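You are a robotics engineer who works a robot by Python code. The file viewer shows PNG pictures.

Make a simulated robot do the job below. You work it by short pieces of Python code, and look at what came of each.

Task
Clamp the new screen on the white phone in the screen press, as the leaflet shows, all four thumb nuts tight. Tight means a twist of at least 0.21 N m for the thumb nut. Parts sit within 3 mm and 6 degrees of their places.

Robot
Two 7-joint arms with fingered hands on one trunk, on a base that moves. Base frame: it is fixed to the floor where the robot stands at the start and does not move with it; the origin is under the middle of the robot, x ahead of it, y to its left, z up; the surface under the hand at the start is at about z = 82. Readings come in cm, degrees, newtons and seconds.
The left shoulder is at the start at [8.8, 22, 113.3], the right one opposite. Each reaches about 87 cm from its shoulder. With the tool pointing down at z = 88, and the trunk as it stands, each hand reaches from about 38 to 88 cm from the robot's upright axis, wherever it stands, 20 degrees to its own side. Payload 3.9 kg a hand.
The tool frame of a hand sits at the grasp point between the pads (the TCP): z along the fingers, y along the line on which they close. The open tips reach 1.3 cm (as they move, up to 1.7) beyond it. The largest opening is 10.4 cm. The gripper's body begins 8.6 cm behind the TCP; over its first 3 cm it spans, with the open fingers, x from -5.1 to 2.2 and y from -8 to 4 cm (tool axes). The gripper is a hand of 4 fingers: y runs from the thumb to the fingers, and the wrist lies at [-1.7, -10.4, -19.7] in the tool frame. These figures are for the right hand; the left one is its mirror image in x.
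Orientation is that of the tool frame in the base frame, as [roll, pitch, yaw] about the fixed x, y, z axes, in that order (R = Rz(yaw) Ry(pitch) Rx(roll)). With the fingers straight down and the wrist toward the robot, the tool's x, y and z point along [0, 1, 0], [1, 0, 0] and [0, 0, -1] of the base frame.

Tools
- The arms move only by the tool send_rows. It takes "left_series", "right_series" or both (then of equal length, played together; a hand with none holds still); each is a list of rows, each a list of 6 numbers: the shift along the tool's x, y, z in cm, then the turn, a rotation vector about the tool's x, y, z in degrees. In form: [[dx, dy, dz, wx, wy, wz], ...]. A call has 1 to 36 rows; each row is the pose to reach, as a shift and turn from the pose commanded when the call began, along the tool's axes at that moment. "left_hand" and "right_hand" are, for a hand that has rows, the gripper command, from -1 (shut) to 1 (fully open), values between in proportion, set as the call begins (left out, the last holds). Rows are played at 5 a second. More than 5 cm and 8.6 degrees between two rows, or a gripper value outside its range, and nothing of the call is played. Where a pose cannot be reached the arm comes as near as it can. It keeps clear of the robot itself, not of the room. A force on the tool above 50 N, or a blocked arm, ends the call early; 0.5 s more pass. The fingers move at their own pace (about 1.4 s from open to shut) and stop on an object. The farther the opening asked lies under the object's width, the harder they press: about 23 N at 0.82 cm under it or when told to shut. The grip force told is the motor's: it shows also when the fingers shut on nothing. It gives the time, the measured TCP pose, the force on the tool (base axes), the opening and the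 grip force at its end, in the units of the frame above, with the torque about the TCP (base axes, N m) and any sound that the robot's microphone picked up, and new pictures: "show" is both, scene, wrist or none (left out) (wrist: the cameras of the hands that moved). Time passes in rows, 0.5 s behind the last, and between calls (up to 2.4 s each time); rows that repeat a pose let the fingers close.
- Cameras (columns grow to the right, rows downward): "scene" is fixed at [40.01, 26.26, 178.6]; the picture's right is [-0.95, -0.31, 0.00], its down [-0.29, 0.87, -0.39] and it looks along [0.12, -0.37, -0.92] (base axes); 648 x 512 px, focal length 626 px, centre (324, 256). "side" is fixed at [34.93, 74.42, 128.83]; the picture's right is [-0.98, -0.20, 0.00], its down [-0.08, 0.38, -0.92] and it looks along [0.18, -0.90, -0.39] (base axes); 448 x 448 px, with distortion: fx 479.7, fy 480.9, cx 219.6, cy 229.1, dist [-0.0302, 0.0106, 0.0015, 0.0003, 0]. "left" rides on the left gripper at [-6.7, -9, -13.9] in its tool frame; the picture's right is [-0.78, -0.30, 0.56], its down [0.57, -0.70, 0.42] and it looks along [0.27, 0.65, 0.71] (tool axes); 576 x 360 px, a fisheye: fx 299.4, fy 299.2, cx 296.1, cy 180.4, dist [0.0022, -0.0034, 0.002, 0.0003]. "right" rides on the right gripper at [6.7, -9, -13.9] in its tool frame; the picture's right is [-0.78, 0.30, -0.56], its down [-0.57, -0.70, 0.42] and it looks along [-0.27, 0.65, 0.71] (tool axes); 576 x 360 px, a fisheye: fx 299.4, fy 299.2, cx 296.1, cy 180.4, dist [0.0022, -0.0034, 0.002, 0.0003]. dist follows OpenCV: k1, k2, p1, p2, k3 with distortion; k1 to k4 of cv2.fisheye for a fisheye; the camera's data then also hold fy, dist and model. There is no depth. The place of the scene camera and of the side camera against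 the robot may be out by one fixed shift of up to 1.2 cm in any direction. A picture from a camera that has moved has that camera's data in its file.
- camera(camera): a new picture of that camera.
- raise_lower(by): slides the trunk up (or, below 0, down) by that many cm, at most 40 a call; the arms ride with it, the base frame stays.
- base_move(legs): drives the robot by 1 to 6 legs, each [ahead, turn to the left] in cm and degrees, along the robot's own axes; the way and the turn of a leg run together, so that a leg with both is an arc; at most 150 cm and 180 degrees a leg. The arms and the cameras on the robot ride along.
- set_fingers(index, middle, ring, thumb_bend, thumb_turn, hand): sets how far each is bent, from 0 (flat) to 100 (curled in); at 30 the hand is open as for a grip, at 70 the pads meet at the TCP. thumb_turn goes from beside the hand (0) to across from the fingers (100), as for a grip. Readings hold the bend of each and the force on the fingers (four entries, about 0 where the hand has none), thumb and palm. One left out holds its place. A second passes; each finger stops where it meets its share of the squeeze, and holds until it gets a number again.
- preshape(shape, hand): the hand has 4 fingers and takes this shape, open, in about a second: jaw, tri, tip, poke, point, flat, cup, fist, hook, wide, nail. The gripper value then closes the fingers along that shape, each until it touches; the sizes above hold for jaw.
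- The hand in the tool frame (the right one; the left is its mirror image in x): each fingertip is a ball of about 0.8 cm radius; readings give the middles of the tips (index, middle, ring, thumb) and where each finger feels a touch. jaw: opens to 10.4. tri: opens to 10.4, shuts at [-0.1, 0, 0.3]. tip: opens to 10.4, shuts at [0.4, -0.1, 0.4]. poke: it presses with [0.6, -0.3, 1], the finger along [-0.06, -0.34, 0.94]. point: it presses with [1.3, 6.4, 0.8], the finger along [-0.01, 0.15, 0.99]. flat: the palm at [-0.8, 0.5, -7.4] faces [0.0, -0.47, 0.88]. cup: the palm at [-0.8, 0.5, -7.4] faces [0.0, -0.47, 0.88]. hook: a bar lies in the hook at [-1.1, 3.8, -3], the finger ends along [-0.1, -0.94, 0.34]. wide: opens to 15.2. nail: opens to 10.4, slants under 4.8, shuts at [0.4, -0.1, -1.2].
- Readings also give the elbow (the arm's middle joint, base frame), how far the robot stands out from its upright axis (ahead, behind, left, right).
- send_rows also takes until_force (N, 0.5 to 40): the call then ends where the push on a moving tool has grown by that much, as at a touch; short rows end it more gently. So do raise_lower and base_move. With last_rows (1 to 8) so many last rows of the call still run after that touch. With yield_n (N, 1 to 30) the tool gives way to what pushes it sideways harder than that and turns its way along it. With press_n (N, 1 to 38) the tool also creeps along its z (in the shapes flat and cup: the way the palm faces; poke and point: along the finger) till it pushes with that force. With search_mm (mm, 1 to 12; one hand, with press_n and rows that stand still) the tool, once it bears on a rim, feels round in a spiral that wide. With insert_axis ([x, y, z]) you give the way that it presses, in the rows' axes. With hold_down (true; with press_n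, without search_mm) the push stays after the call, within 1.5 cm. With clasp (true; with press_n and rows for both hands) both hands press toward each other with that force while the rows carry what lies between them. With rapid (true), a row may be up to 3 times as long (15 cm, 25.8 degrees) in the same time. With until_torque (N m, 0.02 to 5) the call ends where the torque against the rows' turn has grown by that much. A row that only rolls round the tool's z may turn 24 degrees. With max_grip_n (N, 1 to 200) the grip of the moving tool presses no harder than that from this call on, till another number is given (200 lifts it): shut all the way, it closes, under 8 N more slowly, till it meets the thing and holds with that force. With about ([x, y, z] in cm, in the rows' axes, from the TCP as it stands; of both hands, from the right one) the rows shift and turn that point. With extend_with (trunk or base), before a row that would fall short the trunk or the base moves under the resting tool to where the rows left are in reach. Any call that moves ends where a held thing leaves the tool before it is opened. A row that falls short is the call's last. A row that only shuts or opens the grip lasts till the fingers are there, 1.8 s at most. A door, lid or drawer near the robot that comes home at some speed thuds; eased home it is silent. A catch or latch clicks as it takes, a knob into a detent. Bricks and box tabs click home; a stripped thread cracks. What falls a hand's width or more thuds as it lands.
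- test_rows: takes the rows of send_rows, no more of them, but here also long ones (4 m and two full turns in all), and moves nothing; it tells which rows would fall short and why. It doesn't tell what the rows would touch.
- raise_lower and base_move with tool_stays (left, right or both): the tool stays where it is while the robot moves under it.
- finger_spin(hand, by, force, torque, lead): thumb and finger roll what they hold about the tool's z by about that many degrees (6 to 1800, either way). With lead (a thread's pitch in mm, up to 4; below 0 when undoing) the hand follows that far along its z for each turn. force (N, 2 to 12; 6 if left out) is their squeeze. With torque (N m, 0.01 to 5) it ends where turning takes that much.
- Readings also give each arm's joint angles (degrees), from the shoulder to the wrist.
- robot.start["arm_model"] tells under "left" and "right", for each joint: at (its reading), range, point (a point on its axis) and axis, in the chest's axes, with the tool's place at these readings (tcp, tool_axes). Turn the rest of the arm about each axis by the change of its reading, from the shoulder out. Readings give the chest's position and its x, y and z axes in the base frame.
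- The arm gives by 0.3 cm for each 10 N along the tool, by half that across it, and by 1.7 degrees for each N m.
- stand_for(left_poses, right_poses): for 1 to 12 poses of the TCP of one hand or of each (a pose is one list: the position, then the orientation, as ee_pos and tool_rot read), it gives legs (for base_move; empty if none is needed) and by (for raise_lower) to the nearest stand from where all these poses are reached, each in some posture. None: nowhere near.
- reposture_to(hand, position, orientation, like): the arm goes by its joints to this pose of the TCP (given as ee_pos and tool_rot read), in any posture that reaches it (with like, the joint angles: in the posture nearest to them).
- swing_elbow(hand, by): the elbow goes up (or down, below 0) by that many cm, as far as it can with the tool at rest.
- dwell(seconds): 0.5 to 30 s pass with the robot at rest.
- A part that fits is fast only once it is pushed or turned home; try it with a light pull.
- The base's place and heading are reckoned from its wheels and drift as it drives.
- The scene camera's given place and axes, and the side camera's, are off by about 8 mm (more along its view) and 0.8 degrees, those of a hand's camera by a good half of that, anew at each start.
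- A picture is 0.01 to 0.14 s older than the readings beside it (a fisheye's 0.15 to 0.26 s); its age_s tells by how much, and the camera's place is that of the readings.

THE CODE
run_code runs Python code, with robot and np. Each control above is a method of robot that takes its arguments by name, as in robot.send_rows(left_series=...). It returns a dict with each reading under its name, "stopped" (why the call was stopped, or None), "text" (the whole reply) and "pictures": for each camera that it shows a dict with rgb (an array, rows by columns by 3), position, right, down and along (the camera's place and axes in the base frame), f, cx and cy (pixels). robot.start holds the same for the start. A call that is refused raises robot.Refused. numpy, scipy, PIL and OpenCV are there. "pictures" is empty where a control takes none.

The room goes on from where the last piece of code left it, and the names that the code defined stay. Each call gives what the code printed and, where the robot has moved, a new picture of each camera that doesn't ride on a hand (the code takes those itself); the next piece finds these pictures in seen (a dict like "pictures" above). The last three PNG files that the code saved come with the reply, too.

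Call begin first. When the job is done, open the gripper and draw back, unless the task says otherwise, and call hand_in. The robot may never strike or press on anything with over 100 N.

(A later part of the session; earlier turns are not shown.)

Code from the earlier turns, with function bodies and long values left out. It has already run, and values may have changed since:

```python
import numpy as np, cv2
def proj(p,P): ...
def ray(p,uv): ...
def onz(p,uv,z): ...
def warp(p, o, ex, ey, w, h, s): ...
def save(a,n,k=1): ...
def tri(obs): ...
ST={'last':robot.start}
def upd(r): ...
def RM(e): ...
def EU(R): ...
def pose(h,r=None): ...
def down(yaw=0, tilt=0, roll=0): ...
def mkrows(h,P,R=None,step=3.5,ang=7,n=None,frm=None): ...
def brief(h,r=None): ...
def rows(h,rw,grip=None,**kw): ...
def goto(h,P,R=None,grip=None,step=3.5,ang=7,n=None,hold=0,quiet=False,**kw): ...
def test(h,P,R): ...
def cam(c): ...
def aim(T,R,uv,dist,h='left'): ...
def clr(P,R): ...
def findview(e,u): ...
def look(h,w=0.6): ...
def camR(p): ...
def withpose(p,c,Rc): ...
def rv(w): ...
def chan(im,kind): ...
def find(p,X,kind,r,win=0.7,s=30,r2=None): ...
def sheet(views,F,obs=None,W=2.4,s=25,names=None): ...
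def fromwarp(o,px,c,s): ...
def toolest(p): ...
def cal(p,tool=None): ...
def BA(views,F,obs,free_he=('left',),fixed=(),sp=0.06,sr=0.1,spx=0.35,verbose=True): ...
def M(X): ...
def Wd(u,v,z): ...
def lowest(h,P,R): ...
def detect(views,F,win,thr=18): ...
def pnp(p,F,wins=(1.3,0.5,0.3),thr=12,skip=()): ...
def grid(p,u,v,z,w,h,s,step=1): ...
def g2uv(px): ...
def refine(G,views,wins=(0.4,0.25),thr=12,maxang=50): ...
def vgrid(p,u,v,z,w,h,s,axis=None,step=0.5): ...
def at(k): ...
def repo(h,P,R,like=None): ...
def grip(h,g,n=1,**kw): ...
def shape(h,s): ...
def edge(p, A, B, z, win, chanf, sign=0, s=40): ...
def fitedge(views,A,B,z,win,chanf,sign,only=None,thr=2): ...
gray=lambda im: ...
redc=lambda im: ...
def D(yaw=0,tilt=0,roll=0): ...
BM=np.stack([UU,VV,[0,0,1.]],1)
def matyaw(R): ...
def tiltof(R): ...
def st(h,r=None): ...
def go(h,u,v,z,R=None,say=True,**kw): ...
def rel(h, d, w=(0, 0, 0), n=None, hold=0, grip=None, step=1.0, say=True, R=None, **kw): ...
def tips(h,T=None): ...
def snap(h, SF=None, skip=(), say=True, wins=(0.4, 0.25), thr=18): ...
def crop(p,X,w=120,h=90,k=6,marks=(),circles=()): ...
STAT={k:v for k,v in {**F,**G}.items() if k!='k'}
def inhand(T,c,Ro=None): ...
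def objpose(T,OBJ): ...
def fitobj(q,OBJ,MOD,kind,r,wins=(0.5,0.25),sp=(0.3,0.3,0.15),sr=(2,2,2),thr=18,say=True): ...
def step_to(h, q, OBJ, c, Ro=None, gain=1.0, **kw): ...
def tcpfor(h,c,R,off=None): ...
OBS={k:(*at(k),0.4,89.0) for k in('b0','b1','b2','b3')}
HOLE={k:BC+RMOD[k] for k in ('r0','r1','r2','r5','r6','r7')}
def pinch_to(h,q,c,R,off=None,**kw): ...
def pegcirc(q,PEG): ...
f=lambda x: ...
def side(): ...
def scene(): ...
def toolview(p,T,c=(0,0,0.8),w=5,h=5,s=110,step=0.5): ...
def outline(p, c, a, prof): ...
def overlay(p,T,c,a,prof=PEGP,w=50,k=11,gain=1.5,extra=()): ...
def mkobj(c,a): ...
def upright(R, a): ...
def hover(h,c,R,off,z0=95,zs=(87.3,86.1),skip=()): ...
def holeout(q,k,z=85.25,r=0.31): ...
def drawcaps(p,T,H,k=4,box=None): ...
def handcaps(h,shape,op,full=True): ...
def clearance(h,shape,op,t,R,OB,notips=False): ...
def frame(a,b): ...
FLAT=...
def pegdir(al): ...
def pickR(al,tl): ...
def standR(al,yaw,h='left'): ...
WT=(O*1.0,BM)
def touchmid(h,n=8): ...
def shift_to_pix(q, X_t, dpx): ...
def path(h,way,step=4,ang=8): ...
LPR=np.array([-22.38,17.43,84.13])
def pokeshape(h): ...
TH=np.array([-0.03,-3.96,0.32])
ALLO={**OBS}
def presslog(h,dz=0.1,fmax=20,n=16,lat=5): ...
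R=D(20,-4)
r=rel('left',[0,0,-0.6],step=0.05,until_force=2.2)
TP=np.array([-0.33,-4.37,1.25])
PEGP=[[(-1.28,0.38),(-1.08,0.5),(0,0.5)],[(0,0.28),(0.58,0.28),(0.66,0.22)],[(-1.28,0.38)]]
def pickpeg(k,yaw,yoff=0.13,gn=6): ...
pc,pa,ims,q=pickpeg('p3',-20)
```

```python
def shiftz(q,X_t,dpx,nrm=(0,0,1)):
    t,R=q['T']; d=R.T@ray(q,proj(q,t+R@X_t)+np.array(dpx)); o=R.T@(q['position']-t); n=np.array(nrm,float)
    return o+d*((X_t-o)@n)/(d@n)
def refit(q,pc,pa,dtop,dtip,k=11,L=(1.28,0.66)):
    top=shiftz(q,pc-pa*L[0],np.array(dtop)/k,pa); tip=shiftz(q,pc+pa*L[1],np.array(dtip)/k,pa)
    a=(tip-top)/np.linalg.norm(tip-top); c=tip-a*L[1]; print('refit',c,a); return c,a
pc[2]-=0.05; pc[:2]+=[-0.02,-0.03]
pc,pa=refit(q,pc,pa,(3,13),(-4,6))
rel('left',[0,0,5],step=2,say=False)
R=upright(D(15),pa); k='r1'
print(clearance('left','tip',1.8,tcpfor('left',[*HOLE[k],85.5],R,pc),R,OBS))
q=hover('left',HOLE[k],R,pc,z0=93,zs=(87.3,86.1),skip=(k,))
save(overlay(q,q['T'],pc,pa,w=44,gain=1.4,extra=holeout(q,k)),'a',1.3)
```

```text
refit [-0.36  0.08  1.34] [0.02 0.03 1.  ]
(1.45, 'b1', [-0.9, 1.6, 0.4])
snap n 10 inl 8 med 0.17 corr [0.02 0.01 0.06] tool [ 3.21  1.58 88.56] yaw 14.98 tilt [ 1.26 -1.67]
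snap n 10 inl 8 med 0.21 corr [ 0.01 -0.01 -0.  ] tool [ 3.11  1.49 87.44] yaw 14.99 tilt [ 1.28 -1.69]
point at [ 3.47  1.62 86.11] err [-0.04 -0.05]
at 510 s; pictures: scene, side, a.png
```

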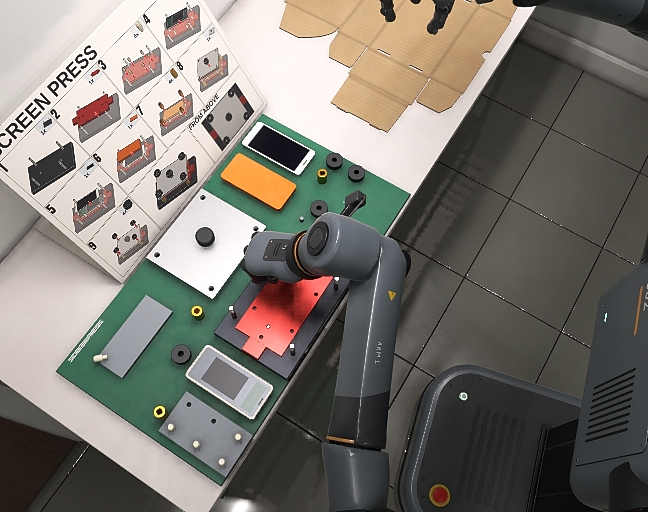

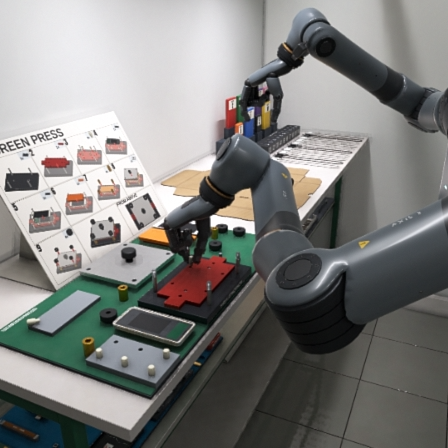

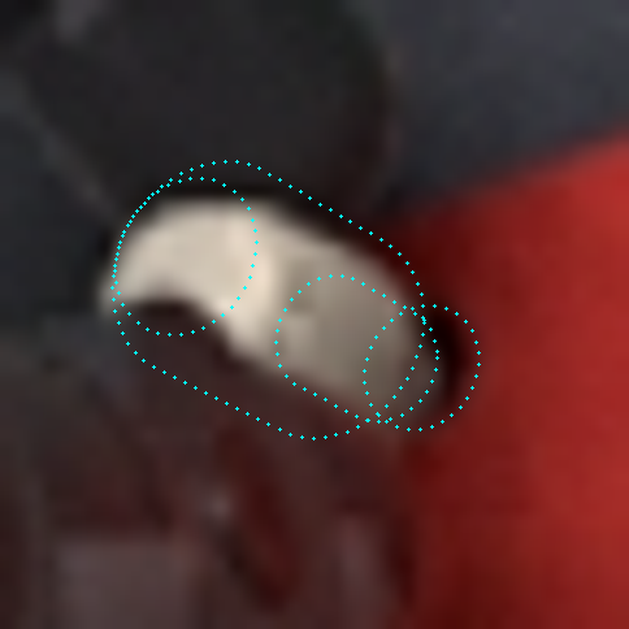

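```python
pc,pa=refit(q,pc,pa,(-3,22),(3,15),k=14.3)
R=upright(D(15),pa)
pinch_to('left',q,[*HOLE[k],86.02],R,pc,step=0.3)
q=snap('left',skip=(k,)); t,Rt=q['T']; print(M(t+Rt@pc),HOLE[k])
a=overlay(q,q['T'],pc,pa,w=44,gain=1.4,extra=holeout(q,k))
pinch_to('left',q,[*HOLE[k],85.3],R,pc,step=0.04,until_force=2.5)
q=snap('left',skip=(k,)); t,Rt=q['T']; print(M(t+Rt@pc)); st('left')
save(np.hstack([a,overlay(q,q['T'],pc,pa,w=44,gain=1.4,extra=holeout(q,k))]),'a')
```

```text
refit [-0.33  0.    1.34] [-0.    0.04  1.  ]
snap n 10 inl 8 med 0.16 corr [0.   0.01 0.01] tool [ 3.21  1.57 87.32] yaw 15.04 tilt [ 0.58 -2.11]
[ 3.55  1.61 85.98] [3.5  1.68]
left uvz [ 3.23  1.62 86.96] yaw 15.0 tilt [ 0.57 -2.12] F [-0.36  1.05  1.6 ] T [-0.01 -0.   -0.01] open 0.41 grip 6.5 [7.1, 0.0, 0.0, 0.1, 6.6, 0.1] stop stopped in row 16 (left hand): the force on the tool changed by as much as was asked; the commanded pose now lies on the row's line, as far along as the tool got
snap n 10 inl 9 med 0.20 corr [ 0.01 -0.04  0.02] tool [ 3.23  1.7  86.97] yaw 15.02 tilt [ 0.56 -2.07]
[ 3.56  1.74 85.64]
left uvz [ 3.23  1.62 86.96] yaw 15.1 tilt [ 0.57 -2.12] F [0.05 0.26 1.19] T [ 0.   -0.02  0.02] open 0.41 grip 6.4 [7.0, 0.0, 0.0, 0.1, 6.7, 0.0] stop None
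at 515 s; pictures: scene, side, a.png
```

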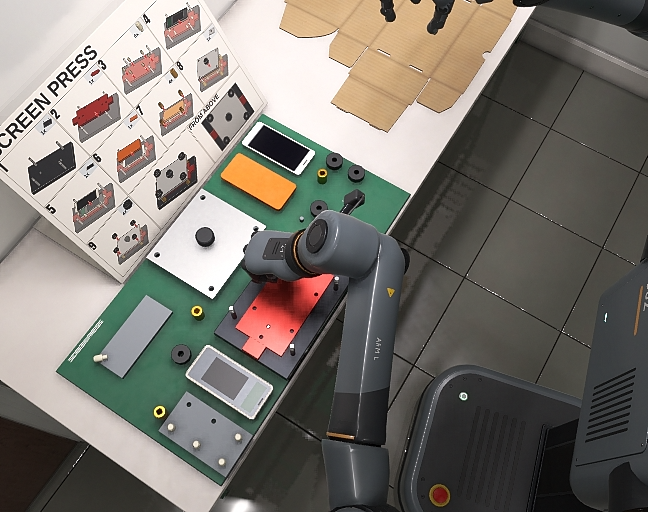

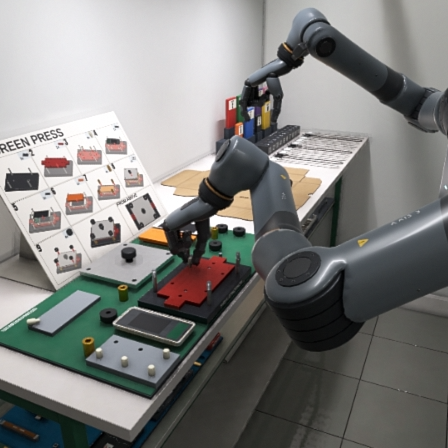

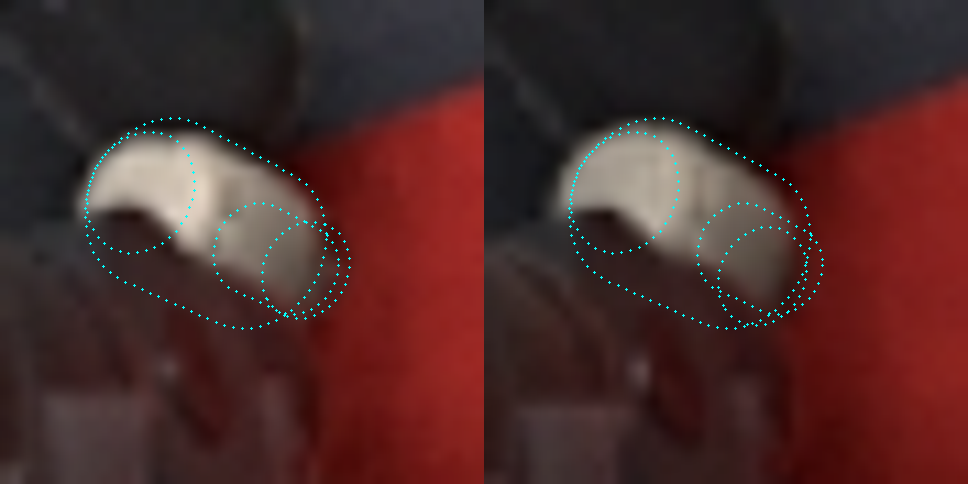

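```python
def seatcrop(q,k,w=44,kk=11,g=1.2):
    return overlay(q,WT,[*HOLE[k],85.25],[0,0,-1],prof=[PEGP[0],PEGP[2]],gain=g,w=w,k=kk)
def pushrelease(k):
    for i in range(5):
        r=rel('left',[0,0,-0.08],n=1,hold=3,say=False); f=BM.T@np.array(r['left_mean force']); print(f)
        if f[2]>3.6: break
    rel('left',[0,0,0.12],n=1,hold=1,say=False)
    grip('left',-0.58,4)
    rel('left',[0,0,2.2],step=0.4,say=False)
    q=snap('left',skip=(k,)); return q
q=pushrelease(k); a=seatcrop(q,k); STAT.pop(k,None)
OBS2={**OBS}
for y in range(-60,61,15):
    R=D(y,-4); print(y,clearance('left','tip',6.3,tcpfor('left',[*HOLE[k],86.53],R,TP),R,OBS),end=' | ')
save(np.hstack([a,seatcrop(side(),k,22,22),seatcrop(scene(),k,22,22,1)]),'a')
```

```text
[0.8  0.48 2.01]
[0.41 1.02 2.65]
[0.09 0.39 3.93]
snap n 10 inl 8 med 0.20 corr [-0.05 -0.07 -0.  ] tool [ 3.25  1.71 89.02] yaw 14.99 tilt [ 0.57 -2.09]
-60 (1.08, 'b1', [1.1, 0.1, -2.7]) | -45 (1.54, 'b1', [1.1, 0.1, -2.7]) | -30 (2.01, 'b1', [0.0, -4.0, 0.3]) | -15 (2.12, 'b1', [0.0, -4.0, 0.3]) | 0 (2.2, 'b1', [0.0, -4.1, -1.6]) | 15 (2.25, 'b1', [0.0, -4.1, -1.6]) | 30 (2.29, 'b1', [0.0, -4.1, -1.6]) | 45 (2.02, 'b0', [3.2, 2.7, -2.9]) | 60 (1.79, 'b0', [1.1, 3.1, -2.1]) |
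at 522 s; pictures: scene, side, a.png
```

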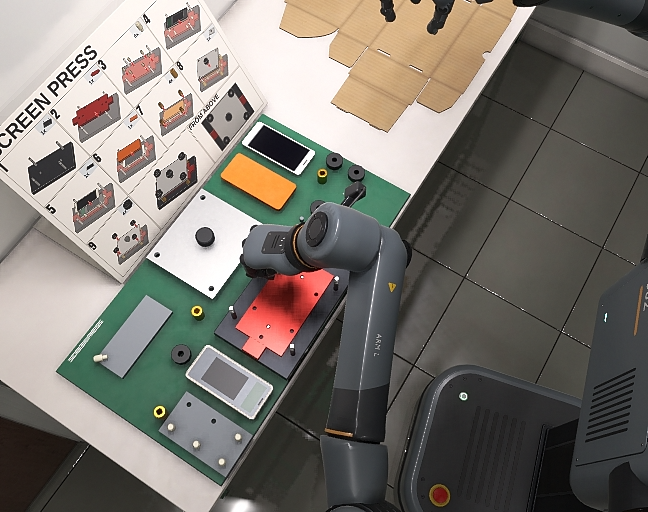

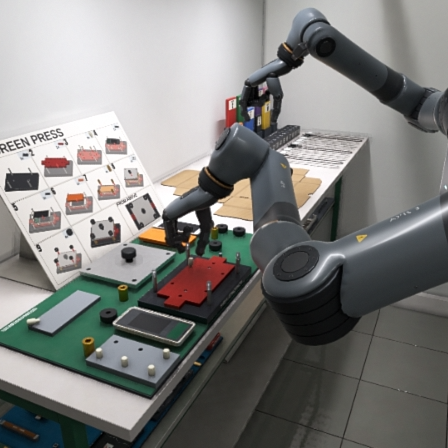

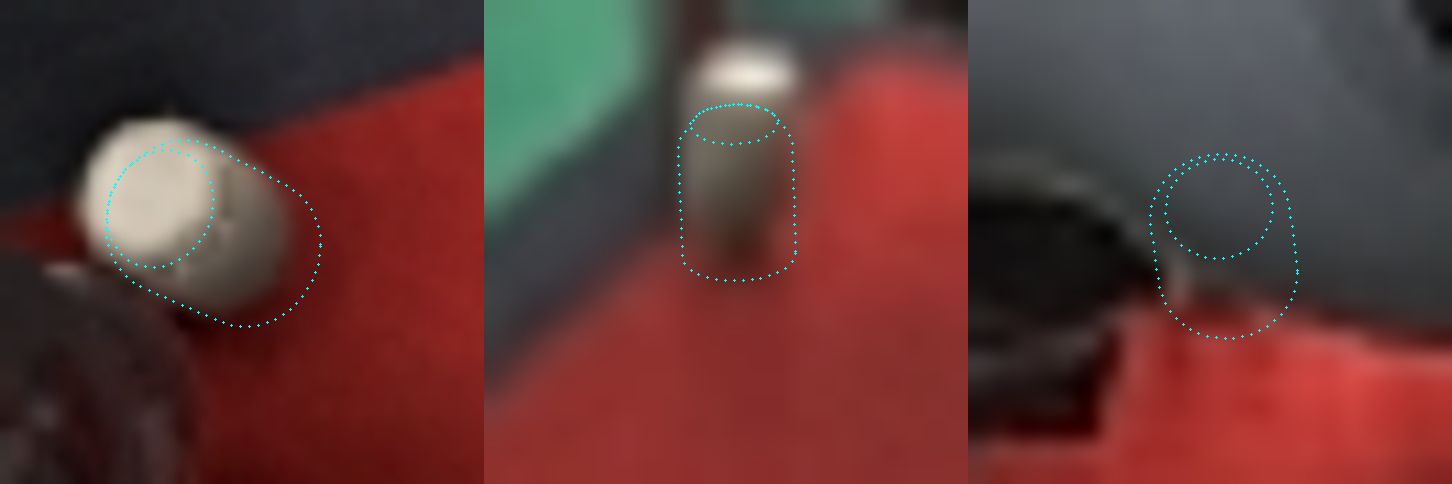

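```python
def toppos(q,k,z=86.96):
    o=find(q,Wd(*HOLE[k],z),'blue',0.42,0.3); return M(o[2])
ctop=toppos(q,k); print(ctop,HOLE[k])
rel('left',[0,0,2],step=1,grip=0.2,hold=3,say=False)
R=D(15,-4); c=(ctop[:2]+HOLE[k])/2
q=hover('left',c,R,TP,z0=90,zs=(88,87.25),skip=(k,)); print(ST['last']['left_fingertips'])
r=rel('left',[0,0,-0.6],step=0.05,until_force=2.2); print(r.get('left_touch'))
presslog('left',dz=0.15,fmax=26,n=16,lat=3.5);
```

```text
[ 3.65  1.67 86.96] [3.5  1.68]
snap n 7 inl 7 med 0.26 corr [ 0.04  0.01 -0.05] tool [ 2.37  5.76 89.61] yaw 15.18 tilt [-0.82  4.09]
snap n 7 inl 6 med 0.12 corr [-0.04 -0.02 -0.  ] tool [ 2.13  5.7  88.77] yaw 15.13 tilt [-0.88  4.04]
point at [ 3.56  1.67 87.21] err [-0.01 -0.  ]
[[-0.98, 3.84, 0.42], [0.99, -0.38, -4.63], [3.01, -0.71, -5.41], [-0.08, -3.99, 0.21]]
left uvz [ 2.16  5.81 88.61] yaw 15.2 tilt [-0.88  4.01] F [0.34 0.29 0.8 ] T [-0.06 -0.01  0.  ] open 6.37 grip 0.1 [0.0, 0.0, 0.1, 0.1, 0.8, 0.0] stop stopped in row 6 (left hand): the force on the tool changed by as much as was asked; the commanded pose now lies on the row's line, as far along as the tool got
[None, None, None, [0.03, -4.56, 1.22]]
0.15 [ 2.16  5.71 88.54] F [ 0.05 -0.7   2.15] Ftool [ 0.13 -0.53] th [-0.08, -3.99, 0.21] [-0.16, -4.52, 1.24] 
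0.30 [ 2.16  5.72 88.5 ] F [ 0.21 -0.79  4.14] Ftool [-0.01 -0.54] th [-0.03, -4.09, 0.24] [-0.19, -4.44, 1.12] 
0.45 [ 2.12  5.54 88.49] F [-0.18 -0.89  5.33] Ftool [ 0.38 -0.45] th [0.03, -3.88, 0.23] [-0.19, -4.39, 1.17] 
0.60 [ 2.08  5.68 88.48] F [ 0.03 -0.38  6.47] Ftool [0.01 0.04] th [0.05, -3.75, 0.27] [-0.26, -4.11, 1.21] 
0.75 [ 2.06  5.87 88.24] F [-0.23 -0.42  6.72] Ftool [0.3 0.1] th [-0.09, -3.98, 0.33] [-0.2, -4.54, 1.23] 
  >> heard: snap
0.90 [ 2.19  5.61 87.96] F [-1.07 -0.85  6.98] Ftool [ 1.23 -0.08] th [-0.01, -3.84, 0.14] [-0.2, -4.34, 1.19] 
1.05 [ 2.18  5.56 87.93] F [-1.53 -1.44  8.5 ] Ftool [ 1.8  -0.44] th [-0.07, -3.83, 0.24] [-0.14, -4.31, 1.25] 
1.20 [ 2.14  5.62 87.94] F [-1.31 -0.74 10.62] Ftool [1.39 0.31] th [0.0, -3.93, 0.29] [-0.34, -4.38, 1.17] 
1.35 [ 2.07  5.7  87.93] F [-1.76 -0.83 11.8 ] Ftool [1.84 0.4 ] th [0.0, -3.93, 0.29] [-0.3, -4.27, 1.22] 
1.50 [ 2.08  5.67 87.92] F [-1.8  -0.64 14.02] Ftool [1.78 0.7 ] th [0.03, -3.94, 0.25] [-0.34, -4.27, 1.09] 
1.65 [ 2.09  5.65 87.93] F [-2.11 -0.8  16.94] Ftool [2.07 0.78] th [0.01, -3.74, 0.27] [-0.31, -4.34, 1.22] 
1.80 [ 2.08  5.71 87.88] F [-2.46 -0.76 18.33] Ftool [2.38 0.98] th [-0.05, -3.89, 0.12] [-0.25, -4.37, 1.2] 
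1.95 [ 2.08  5.67 87.9 ] F [-2.42 -0.78 20.6 ] Ftool [2.33 1.02] th [0.01, -3.83, 0.32] [-0.36, -4.26, 1.17] 
2.10 [ 2.03  5.61 87.99] F [-2.79 -1.59 22.68] Ftool [2.83 0.47] th [0.0, -3.88, 0.23] [-0.29, -4.33, 1.21] 
2.25 [ 2.04  5.57 87.98] F [-2.98 -1.24 25.95] Ftool [2.83 1.  ] th [0.0, -3.88, 0.23] [-0.25, -4.32, 1.12] 
2.40 [ 2.14  5.59 87.97] F [-3.43 -1.44 27.44] Ftool [3.3  0.96] th [-0.03, -3.89, 0.3] [-0.27, -4.32, 1.19]
at 545 s; pictures: scene, side
```

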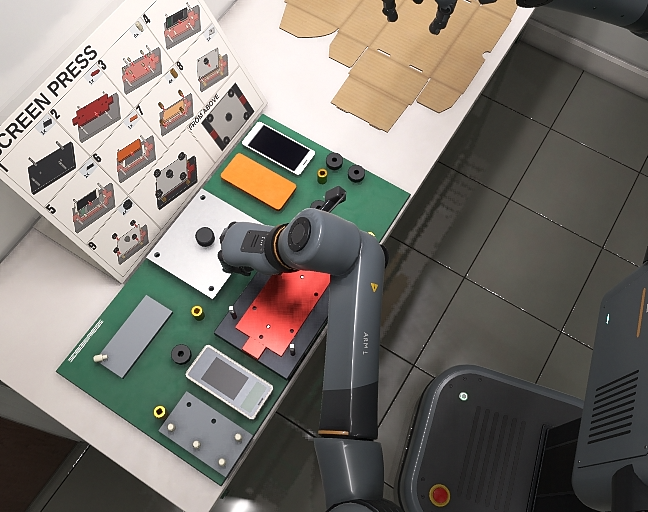

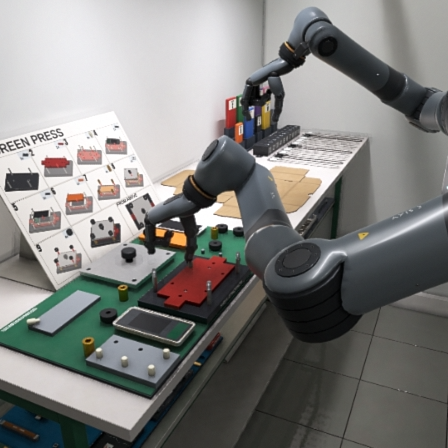

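```python
rel('left',[0,0,2.4],step=0.4,say=False); rel('left',[0,0,4],step=1,say=False)
go('left',-1,-1,93,D(10)); q=snap('left')
save(np.hstack([seatcrop(q,k),seatcrop(side(),k,22,22),seatcrop(scene(),k,22,22,1)]),'a')
OBS['q'+k]=(*HOLE[k],0.5,86.55)
```

```text
left uvz [-1.13 -1.19 93.13] yaw 9.7 tilt [-0.12  0.08] F [ 0.09 -0.39 -0.4 ] T [ 0.02 -0.04  0.  ] open 6.33 grip 0.0 [0.1, 0.1, 0.0, 0.0, 0.0, 0.0] stop None
snap n 12 inl 12 med 0.16 corr [ 0.07  0.01 -0.03] tool [-1.05 -1.08 93.01] yaw 9.77 tilt [-0.21 -0.03]
at 550 s; pictures: scene, side, a.png
```

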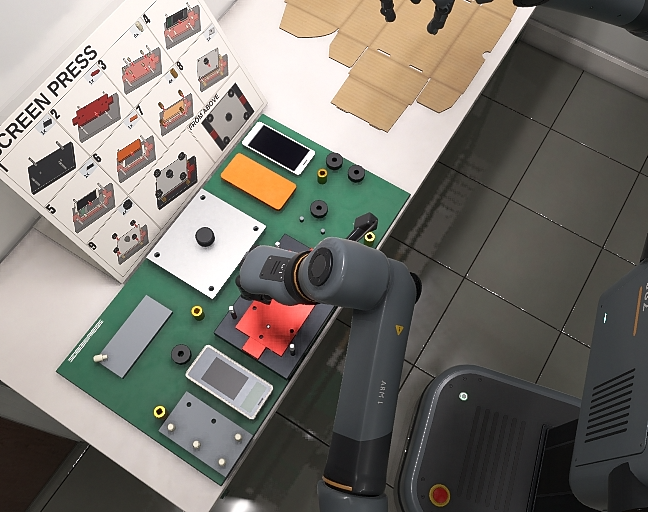

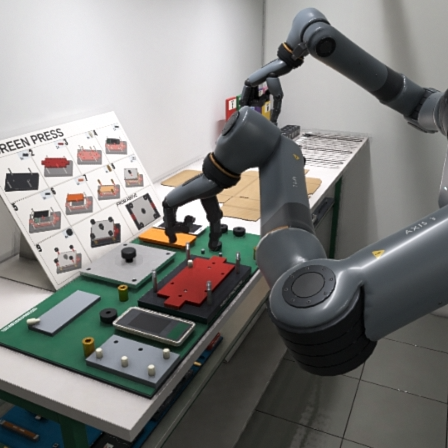

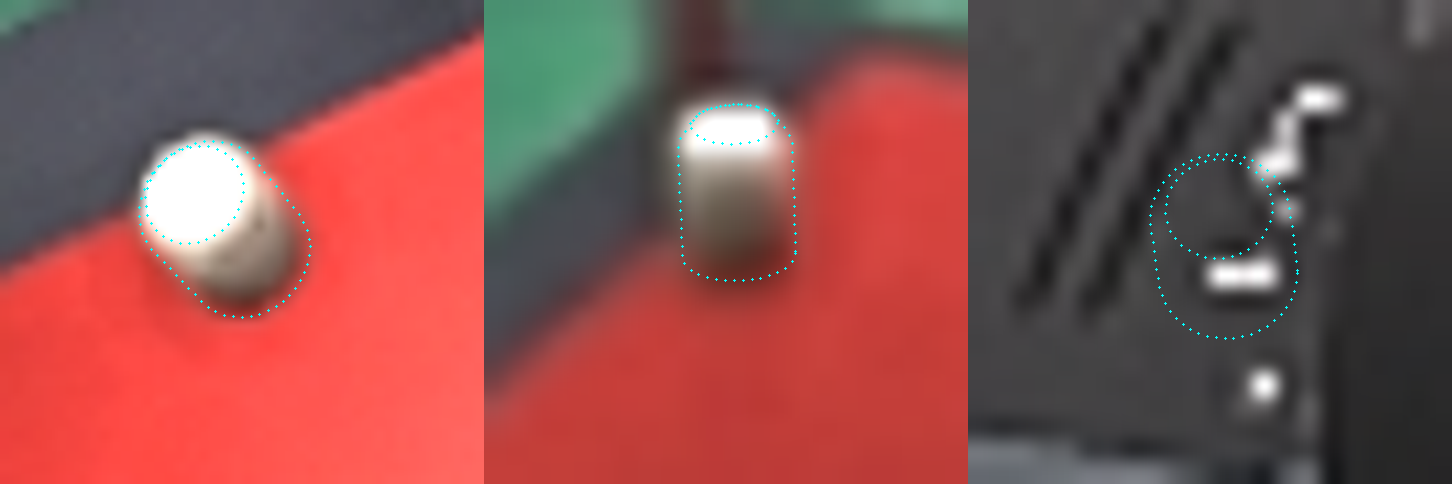

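```python
FLAT['riser']=(-22.87,-11.2,12.7,17.9,83.65); FLAT['top']=(-5.6,9.4,8.33,21.5,84.45)
LP=LPR+np.array([-0.04,0.04,0]); la=np.array([0.70,-0.714,0]); ln=np.array([0.714,0.70,0]); AL=53
R=pickR(AL,0); off=np.array([-0.41,-0.05,0.37]); P=tcpfor('left',LP,R,off)
print(clearance('left','tip',2.0,P,R,{**OBS,**FLAT},True),test('left',P,R).split('\n')[0])
goto('left',tcpfor('left',[-15,10,97],D(-20),off),D(-20),grip=-0.62,quiet=True)
q=hover('left',LP,R,off,z0=94,zs=(87,85.2)); st('left'); print(ST['last']['left_fingertips'],tips('left',q['T']),ST['last']['left_elbow'])
sh=LPR+la*0.64
a=overlay(q,WT,sh,la,gain=1,w=70,k=8)
pinch_to('left',q,LP,R,off,step=0.08,until_force=2.2)
q=snap('left'); t,Rt=q['T']; print(M(t+Rt@off),LP,tips('left',q['T']),ST['last'].get('left_touch'))
save(np.hstack([a,overlay(q,WT,sh,la,gain=1,w=70,k=8)]),'a')
```

```text
(0.42, 'table', [3.2, 2.7, -2.9]) left hand would fall short: row 5, 6 (row 5: the arm is stretched; short by 2.1 cm and 3.0 degrees; no clear posture reaches the last pose from here; it does with the base 20.0 cm ahead and 0.0 to the left; with extend_with the robot looks for a place from which the rows are in reach)
  >> left hand out of reach, approached as far as the arm can: row 4 (row 4: the arm is stretched; short by 1.0 cm and 3.0 degrees)
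  >> left hand out of reach, approached as far as the arm can: row 1 (row 1: the arm is stretched; short by 0.8 cm and 1.0 degrees)
snap n 12 inl 12 med 0.12 corr [-0.05 -0.01 -0.09] tool [-19.7   14.54  95.24] yaw -23.75 tilt [ 15.72 -13.79]
  >> left hand out of reach, approached as far as the arm can: row 1 (row 1: the arm is stretched; short by 0.4 cm and 0.0 degrees)
snap n 12 inl 12 med 0.16 corr [ 0.02  0.04 -0.03] tool [-19.65  14.3   95.08] yaw -23.91 tilt [ 16.05 -14.05]
point at [-19.21  14.03  94.89] err [ 3.21 -3.44]
left uvz [-19.67  14.27  95.1 ] yaw -23.9 tilt [ 16.07 -14.08] F [ 0.06 -0.01  0.22] T [ 0.01 -0.01  0.  ] open 1.99 grip 0.1 [0.1, 0.0, 0.0, 0.0, 0.1, 0.0] stop None
[[-0.8, 1.69, 0.39], [1.1, -0.36, -4.57], [3.01, -0.71, -5.41], [-0.02, -1.83, 0.27]] [[-18.16  15.47  94.8 ]
 [-22.03  15.47  98.98]
 [-24.07  16.01  99.12]
 [-20.29  12.57  95.05]] [37.84, 24.16, 114.33]
Traceback (most recent call last):
  File "code86", line 10, in <module>
    pinch_to('left',q,LP,R,off,step=0.08,until_force=2.2)
    ~~~~~~~~^^^^^^^^^^^^^^^^^^^^^^^^^^^^^^^^^^^^^^^^^^^^^
  File "code32", line 5, in pinch_to
    return rel(h,d,w,R=R0,**{'say':False,**kw})
Refused: the rows must be a list of 1 to 36 entries
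at 555 s; pictures: scene, side
```

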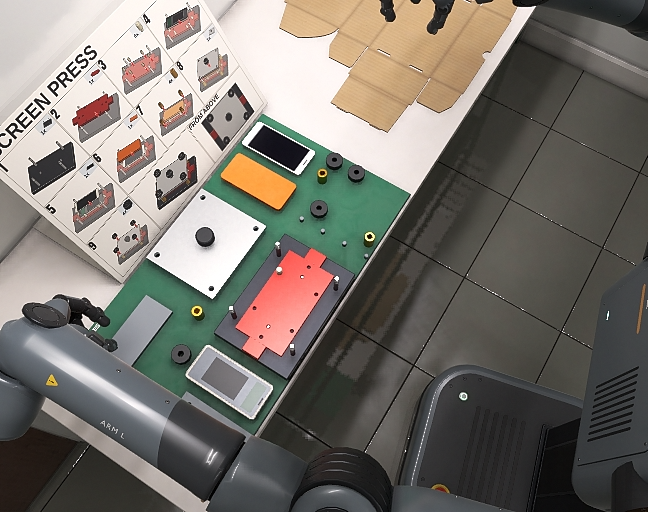

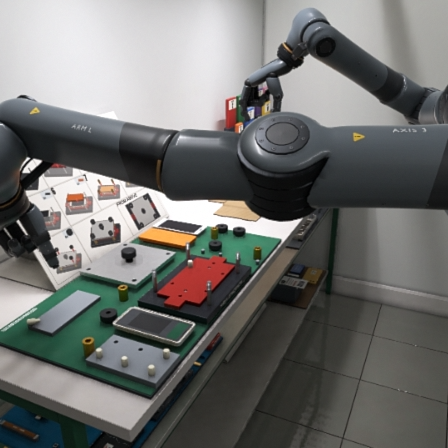

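```python
_rows0=rows
class Short(Exception): pass
def rows(h,rw,grip=None,**kw):
    r=_rows0(h,rw,grip,**kw)
    if 'out of reach' in r['text']: raise Short('out of reach')
    return r
la_f,ln_f=la.copy(),ln.copy()
Rv=pickR(90,0)
goto('left',tcpfor('left',[LP[0],LP[1],92],Rv,off),Rv)
LP2=np.array([-22.40,13.17,84.13]); la=np.array([0.707,0.707,0]); ln=np.array([-0.707,0.707,0]); la_n,ln_n=la.copy(),ln.copy()
for al in (90,53):
    R=pickR(al,0); P=tcpfor('left',LP2,R,off); print(al,clearance('left','tip',2.0,P,R,{**OBS,**FLAT},True),test('left',P,R).split('\n')[0])
```

```text
left pos [78.76 14.87 92.39] rot [177.9   0.6  51.3] F [-0.3  0.6 -0.8] T [ 0.   -0.01  0.  ] open 1.99 grip 0.0 ff [0.0, 0.0, 0.0, 0.0, 0.1, 0.1] stop None
90 (0.8, 'riser', [0.0, -2.3, -0.6]) every row is in reach
53 (0.42, 'table', [3.2, 2.7, -2.9]) every row is in reach
at 557 s; pictures: scene, side
```

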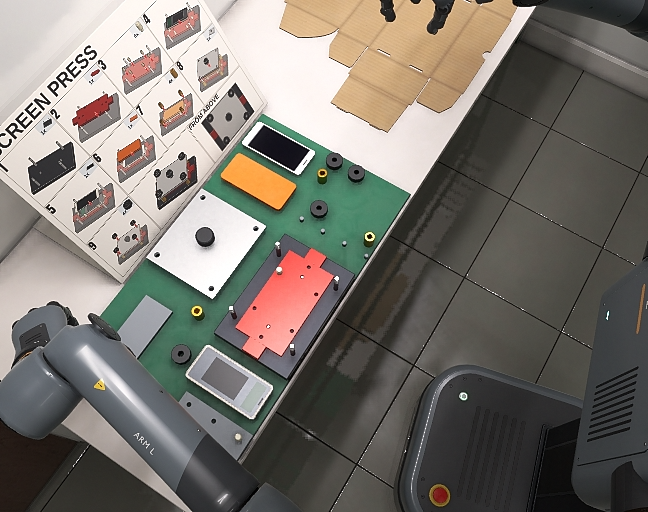

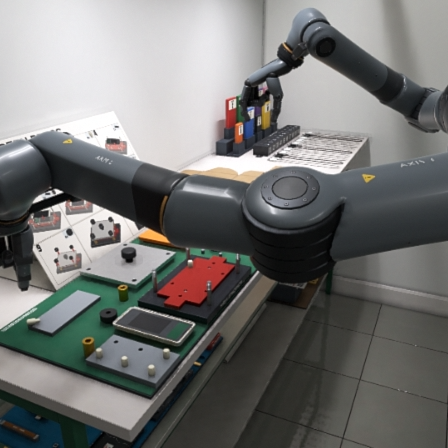

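```python
la,ln=la_f,ln_f; R=Rv; LP=LPR.copy()
q=hover('left',LP,R,off,z0=89,zs=(86.5,84.9))
pinch_to('left',q,LP,R,off,step=0.08,until_force=2.2)
q=snap('left'); t,Rt=q['T']; print(M(t+Rt@off),LP,ST['last'].get('left_touch'))
sh=LPR+la*0.64; a=overlay(q,WT,sh,la,gain=1,w=60,k=8)
r=grip('left',-1,8,max_grip_n=4); st('left'); print(r['left_fingertips'],r.get('left_touch'))
qg=snap('left'); t,Rt=qg['T']; pc=Rt.T@(Wd(*sh)-t); pa=Rt.T@BM@la; print(pc,pa)
r=rel('left',[0,0,1.5],step=0.4); print(r.get('left_touch')); q=cal(cam('left'))
save(np.hstack([a,overlay(qg,WT,sh,la,gain=1,w=60,k=8),overlay(q,q['T'],pc,pa,gain=1,w=60,k=8)]),'a')
```

```text
snap n 3 inl 3 med 0.11 corr [ 0.08 -0.    0.02] tool [-22.69  17.5   86.8 ] yaw -24.97 tilt [2.18 1.51]
snap n 3 inl 3 med 0.09 corr [0.03 0.   0.01] tool [-22.78  17.62  85.23] yaw -25.03 tilt [1.43 1.66]
point at [-22.42  17.41  84.87] err [-0.04 -0.02]
snap n 3 inl 3 med 0.11 corr [ 0.03 -0.07  0.03] tool [-22.81  17.62  84.43] yaw -25.04 tilt [1.45 1.7 ]
[-22.45  17.42  84.06] [-22.38  17.43  84.13] None
left uvz [-22.85  17.63  84.47] yaw -25.0 tilt [1.56 1.7 ] F [-0.31  0.24  1.04] T [ 0.02 -0.03  0.02] open 0.45 grip 3.5 [4.5, 0.0, 0.0, 0.0, 3.7, 0.0] stop None
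[[-0.82, 1.07, 0.43], [1.07, -0.33, -5.17], [2.98, -0.63, -5.89], [0.09, -1.05, 0.26]] [[-0.63, 0.56, 0.61], None, None, [-0.2, -0.49, 0.39]]
snap n 3 inl 3 med 0.21 corr [0.02 0.01 0.  ] tool [-22.81  17.64  84.44] yaw -25.00 tilt [1.55 1.71]
[-1.07 -0.25  0.32] [-0.94 -0.35 -0.  ]
left uvz [-22.94  17.63  85.92] yaw -25.0 tilt [1.71 1.3 ] F [-0.75  0.13  0.8 ] T [-0.01 -0.    0.01] open 0.45 grip 3.3 [3.4, 0.1, 0.0, 0.0, 3.5, 0.0] stop None
[[-0.51, 0.49, 0.38], None, None, [-0.2, -0.35, 0.36]]
at 568 s; pictures: scene, side, a.png
```

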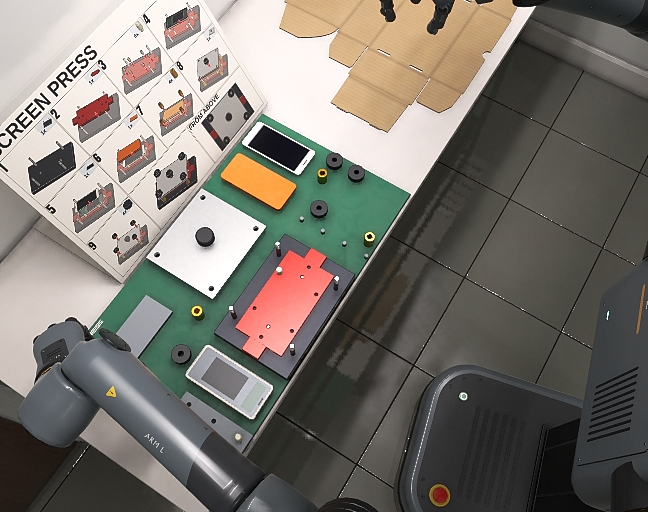

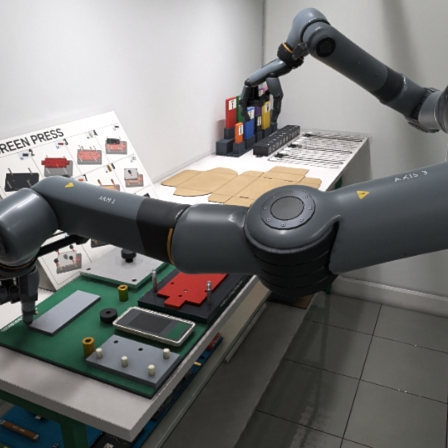

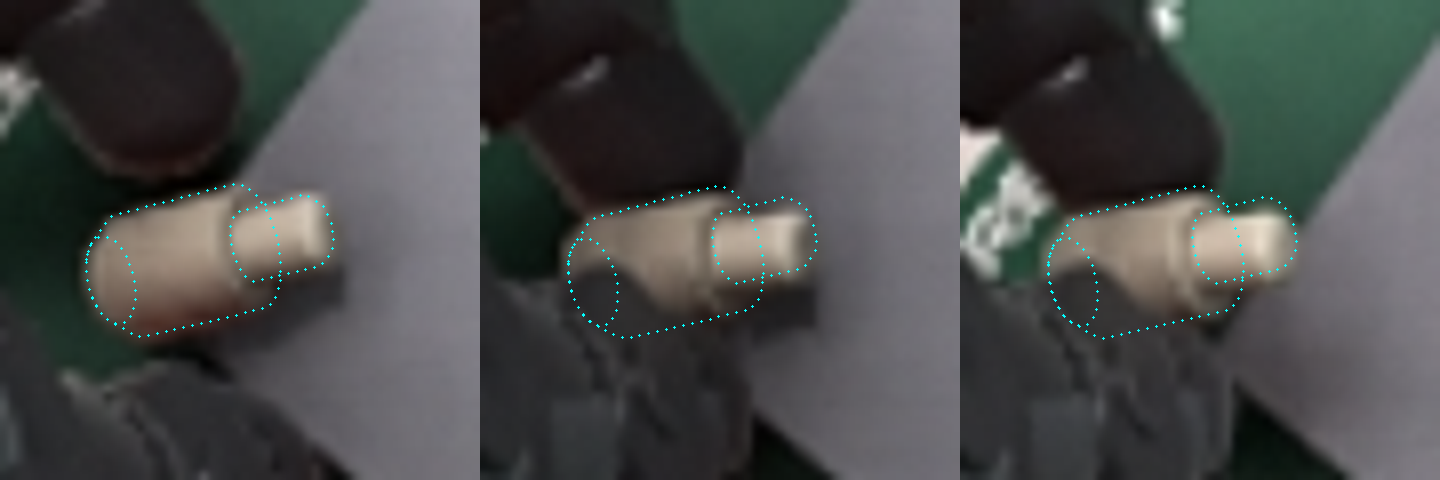

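```python
bc=pc-pa*0.64+[0,-0.02,0.0]; la,ln=la_n,ln_n; R=pickR(90,0)
rel('left',[0,0,1],say=False)
q=hover('left',LP2,R,bc,z0=86.5,zs=(85.2,84.45))
cor=Wd(-22.87,12.7,83.65); a=crop(q,cor,70,70,7,marks=[cor,Wd(-22.87,14.7,83.65),Wd(-20.87,12.7,83.65)])
pinch_to('left',q,LP2-[0,0,0.08],R,bc,step=0.05,until_force=1.8)
r=grip('left',-0.8,4); r=grip('left',-0.62,4); st('left')
rel('left',[0,0,4],step=0.5,say=False)
qa=snap('left'); sh=LP2+la*0.64
save(np.hstack([a,overlay(qa,WT,sh,la,gain=1,w=49,k=10),grid(qa,-22.4,13.2,84.13,3.5,3.5,140,0.5)]),'a')
```

```text
snap n 0 inl 1 med 0.00 corr [0. 0. 0.] tool [-22.69  12.64  85.54] yaw 65.21 tilt [-1.32  1.65]
snap n 0 inl 1 med 0.00 corr [0. 0. 0.] tool [-22.58  12.88  84.64] yaw 65.70 tilt [-1.76  1.48]
point at [-22.36  13.3   84.32] err [0.04 0.13]
left uvz [-22.59  12.74  84.41] yaw 65.7 tilt [-1.76  1.45] F [-0.25 -0.23 -0.24] T [-0.01 -0.   -0.01] open 1.75 grip 0.1 [0.0, 0.0, 0.0, 0.0, 0.0, 0.0] stop None
snap n 0 inl 1 med 0.00 corr [0. 0. 0.] tool [-22.61  12.67  88.42] yaw 65.72 tilt [-1.79  1.47]
at 581 s; pictures: scene, side, a.png
```

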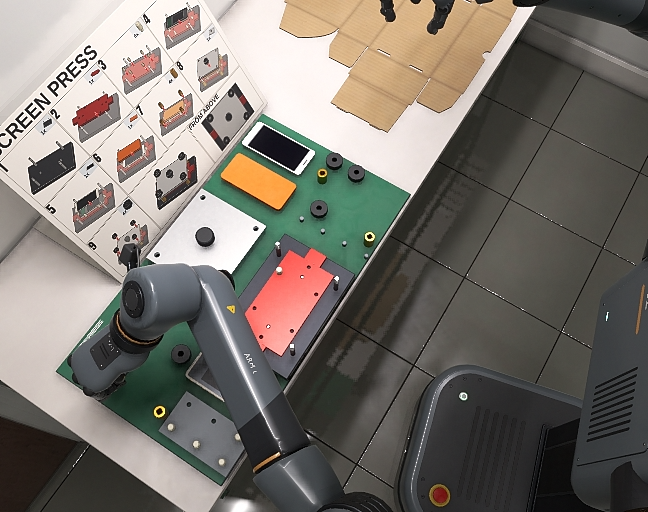

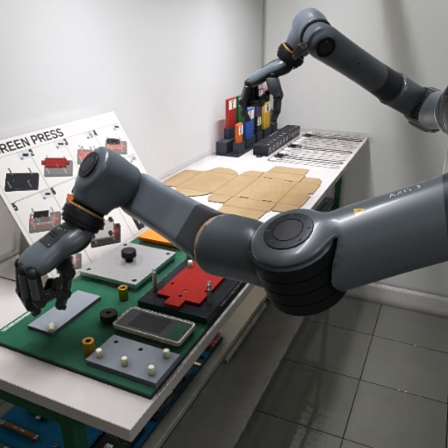

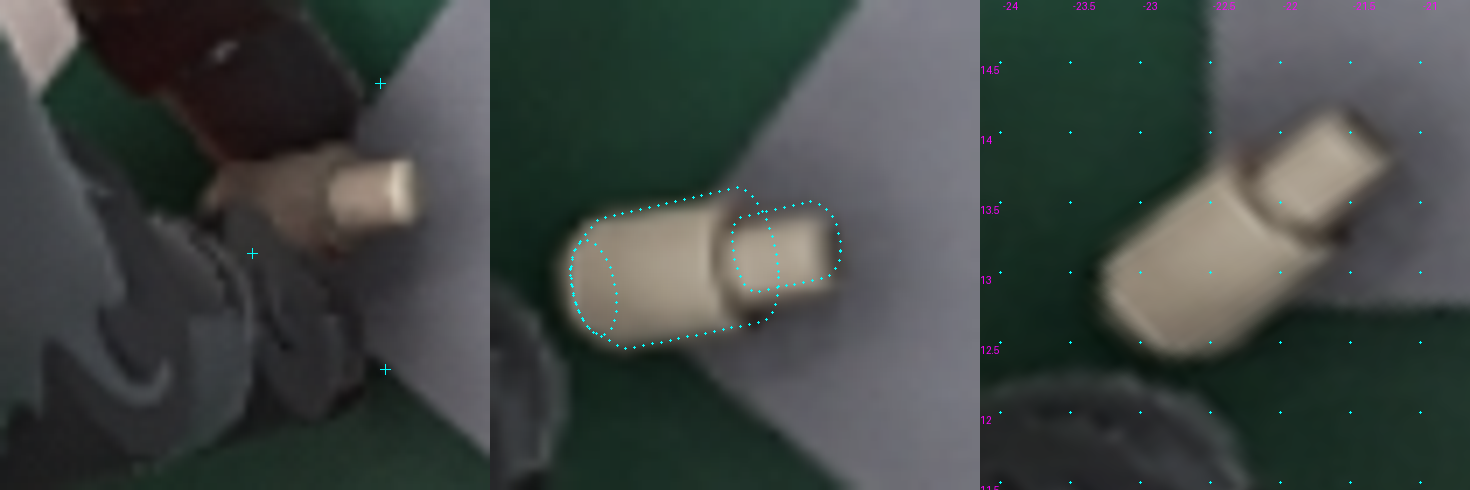

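```python
LP=np.array([-22.47,13.09,84.13]); la=np.array([0.773,0.634,0]); ln=np.array([-0.634,0.773,0]); sh=LP+la*0.64
R=pickR(53,0); P=tcpfor('left',LP,R,off); print(clearance('left','tip',2.0,P,R,{**OBS,**FLAT},True),test('left',P,R).split('\n')[0])
q=hover('left',LP,R,off,z0=90,zs=(87,85.2)); st('left'); print(ST['last']['left_fingertips'],tips('left',q['T']),ST['last']['left_elbow'])
a=overlay(q,WT,sh,la,gain=1.3,w=60,k=8)
pinch_to('left',q,LP,R,off,step=0.08,until_force=2.2)
q=snap('left'); t,Rt=q['T']; print(M(t+Rt@off),LP,tips('left',q['T']),ST['last'].get('left_touch'))
save(np.hstack([a,overlay(q,WT,sh,la,gain=1.3,w=60,k=8),overlay(side(),WT,sh,la,gain=1.3,w=40,k=12)]),'a')
```

```text
(0.42, 'table', [3.2, 2.7, -2.9]) every row is in reach
snap n 1 inl 1 med 0.10 corr [-0.05 -0.01 -0.04] tool [-22.86  12.7   87.1 ] yaw 57.16 tilt [25.11 23.42]
snap n 1 inl 1 med 0.03 corr [ 0.02 -0.02 -0.  ] tool [-22.81  12.68  85.33] yaw 57.15 tilt [25.13 23.39]
point at [-22.46  13.11  85.28] err [0.01 0.02]
left uvz [-22.87  12.63  85.34] yaw 57.2 tilt [25.11 23.37] F [ 0.06  0.14 -0.27] T [ 0.   -0.05  0.04] open 1.75 grip 0.0 [0.1, 0.1, 0.0, 0.0, 0.0, 0.0] stop None
[[-0.82, 1.72, 0.53], [1.18, -0.44, -4.66], [3.02, -0.77, -5.36], [0.04, -1.89, 0.34]] [[-23.71  14.42  85.06]
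 [-24.91   9.67  88.46]
 [-25.6    7.84  88.03]
 [-21.12  11.78  85.37]] [27.96, 35.12, 97.92]
snap n 1 inl 1 med 0.12 corr [-0.07  0.01 -0.05] tool [-22.84  12.7   84.12] yaw 57.55 tilt [24.98 23.96]
[-22.49  13.13  84.07] [-22.47  13.09  84.13] [[-23.75  14.43  83.87]
 [-24.91   9.64  87.23]
 [-25.58   7.82  86.79]
 [-21.13  11.81  84.16]] None
at 591 s; pictures: scene, side, a.png
```

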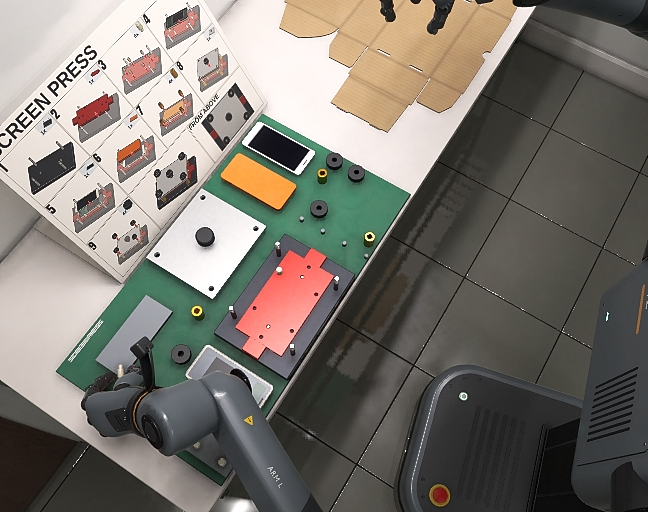

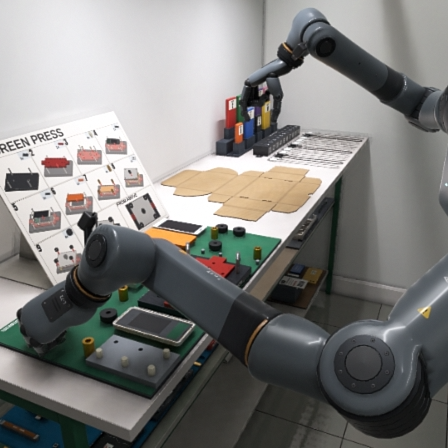

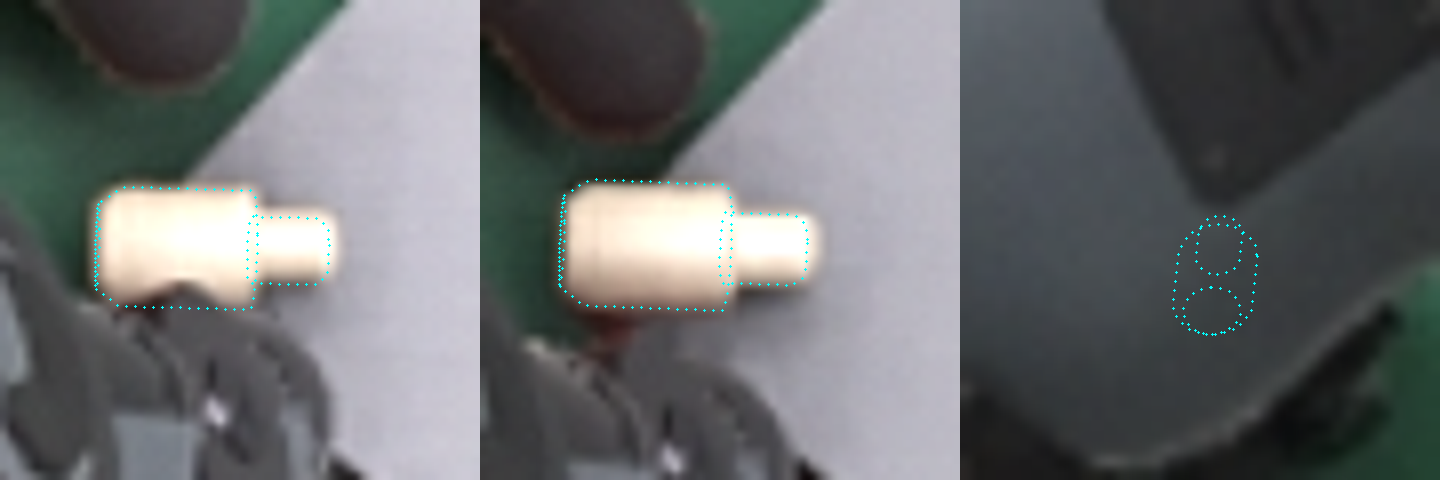

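```python
rel('left',[0,0,0.06],n=1,say=False)
r=grip('left',-1,9,max_grip_n=6); st('left'); print(r['left_fingertips'],r.get('left_touch'))
qg=snap('left'); t,Rt=qg['T']; pc=Rt.T@(Wd(*sh)-t); pa=Rt.T@BM@la; print(pc,pa)
r=rel('left',[0,0,1.0],step=0.3); print(r['left_fingertips'],r.get('left_touch')); q=cal(cam('left'))
TC=touchmid('left',4); print(np.linalg.norm(TC[0]-TC[1]),TC.mean(0),pc-pa*0.64)
save(np.hstack([overlay(qg,WT,sh,la,gain=1,w=50,k=11),overlay(q,q['T'],pc,pa,gain=1,w=50,k=11)]),'a')
```

```text
left uvz [-22.9   12.73  84.11] yaw 57.6 tilt [25.02 24.07] F [-1.42  0.63  0.95] T [0.03 0.03 0.05] open 0.48 grip 6.1 [6.9, 0.1, 0.0, 0.1, 4.4, 0.1] stop None
[[-0.82, 1.06, 0.38], [1.09, -0.29, -5.71], [2.93, -0.47, -6.43], [0.09, -1.05, 0.24]] [[-0.65, 0.68, 0.64], None, None, [-0.2, -0.4, 0.43]]
snap n 1 inl 1 med 0.04 corr [-0.03  0.   -0.02] tool [-22.9   12.72  84.13] yaw 57.58 tilt [24.99 24.05]
[-0.9  -0.36  0.73] [-0.74 -0.31  0.6 ]
left uvz [-22.83  12.63  85.14] yaw 57.4 tilt [25.07 23.91] F [ 0.7   0.07 -0.4 ] T [-0.01 -0.01 -0.03] open 0.45 grip 5.7 [5.4, 0.0, 0.0, 0.0, 5.5, 0.0] stop None
[[-0.79, 0.88, 0.31], [1.09, -0.29, -5.71], [2.93, -0.47, -6.43], [0.09, -1.05, 0.24]] [[-0.6, 0.37, 0.47], None, None, [-0.21, -0.56, 0.28]]
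touch [[-0.608, 0.418, 0.405], [-0.2, -0.508, 0.292]] sd 0.036
1.0170238443615764 [-0.4  -0.05  0.35] [-0.42 -0.16  0.35]
at 597 s; pictures: scene, side, a.png
```

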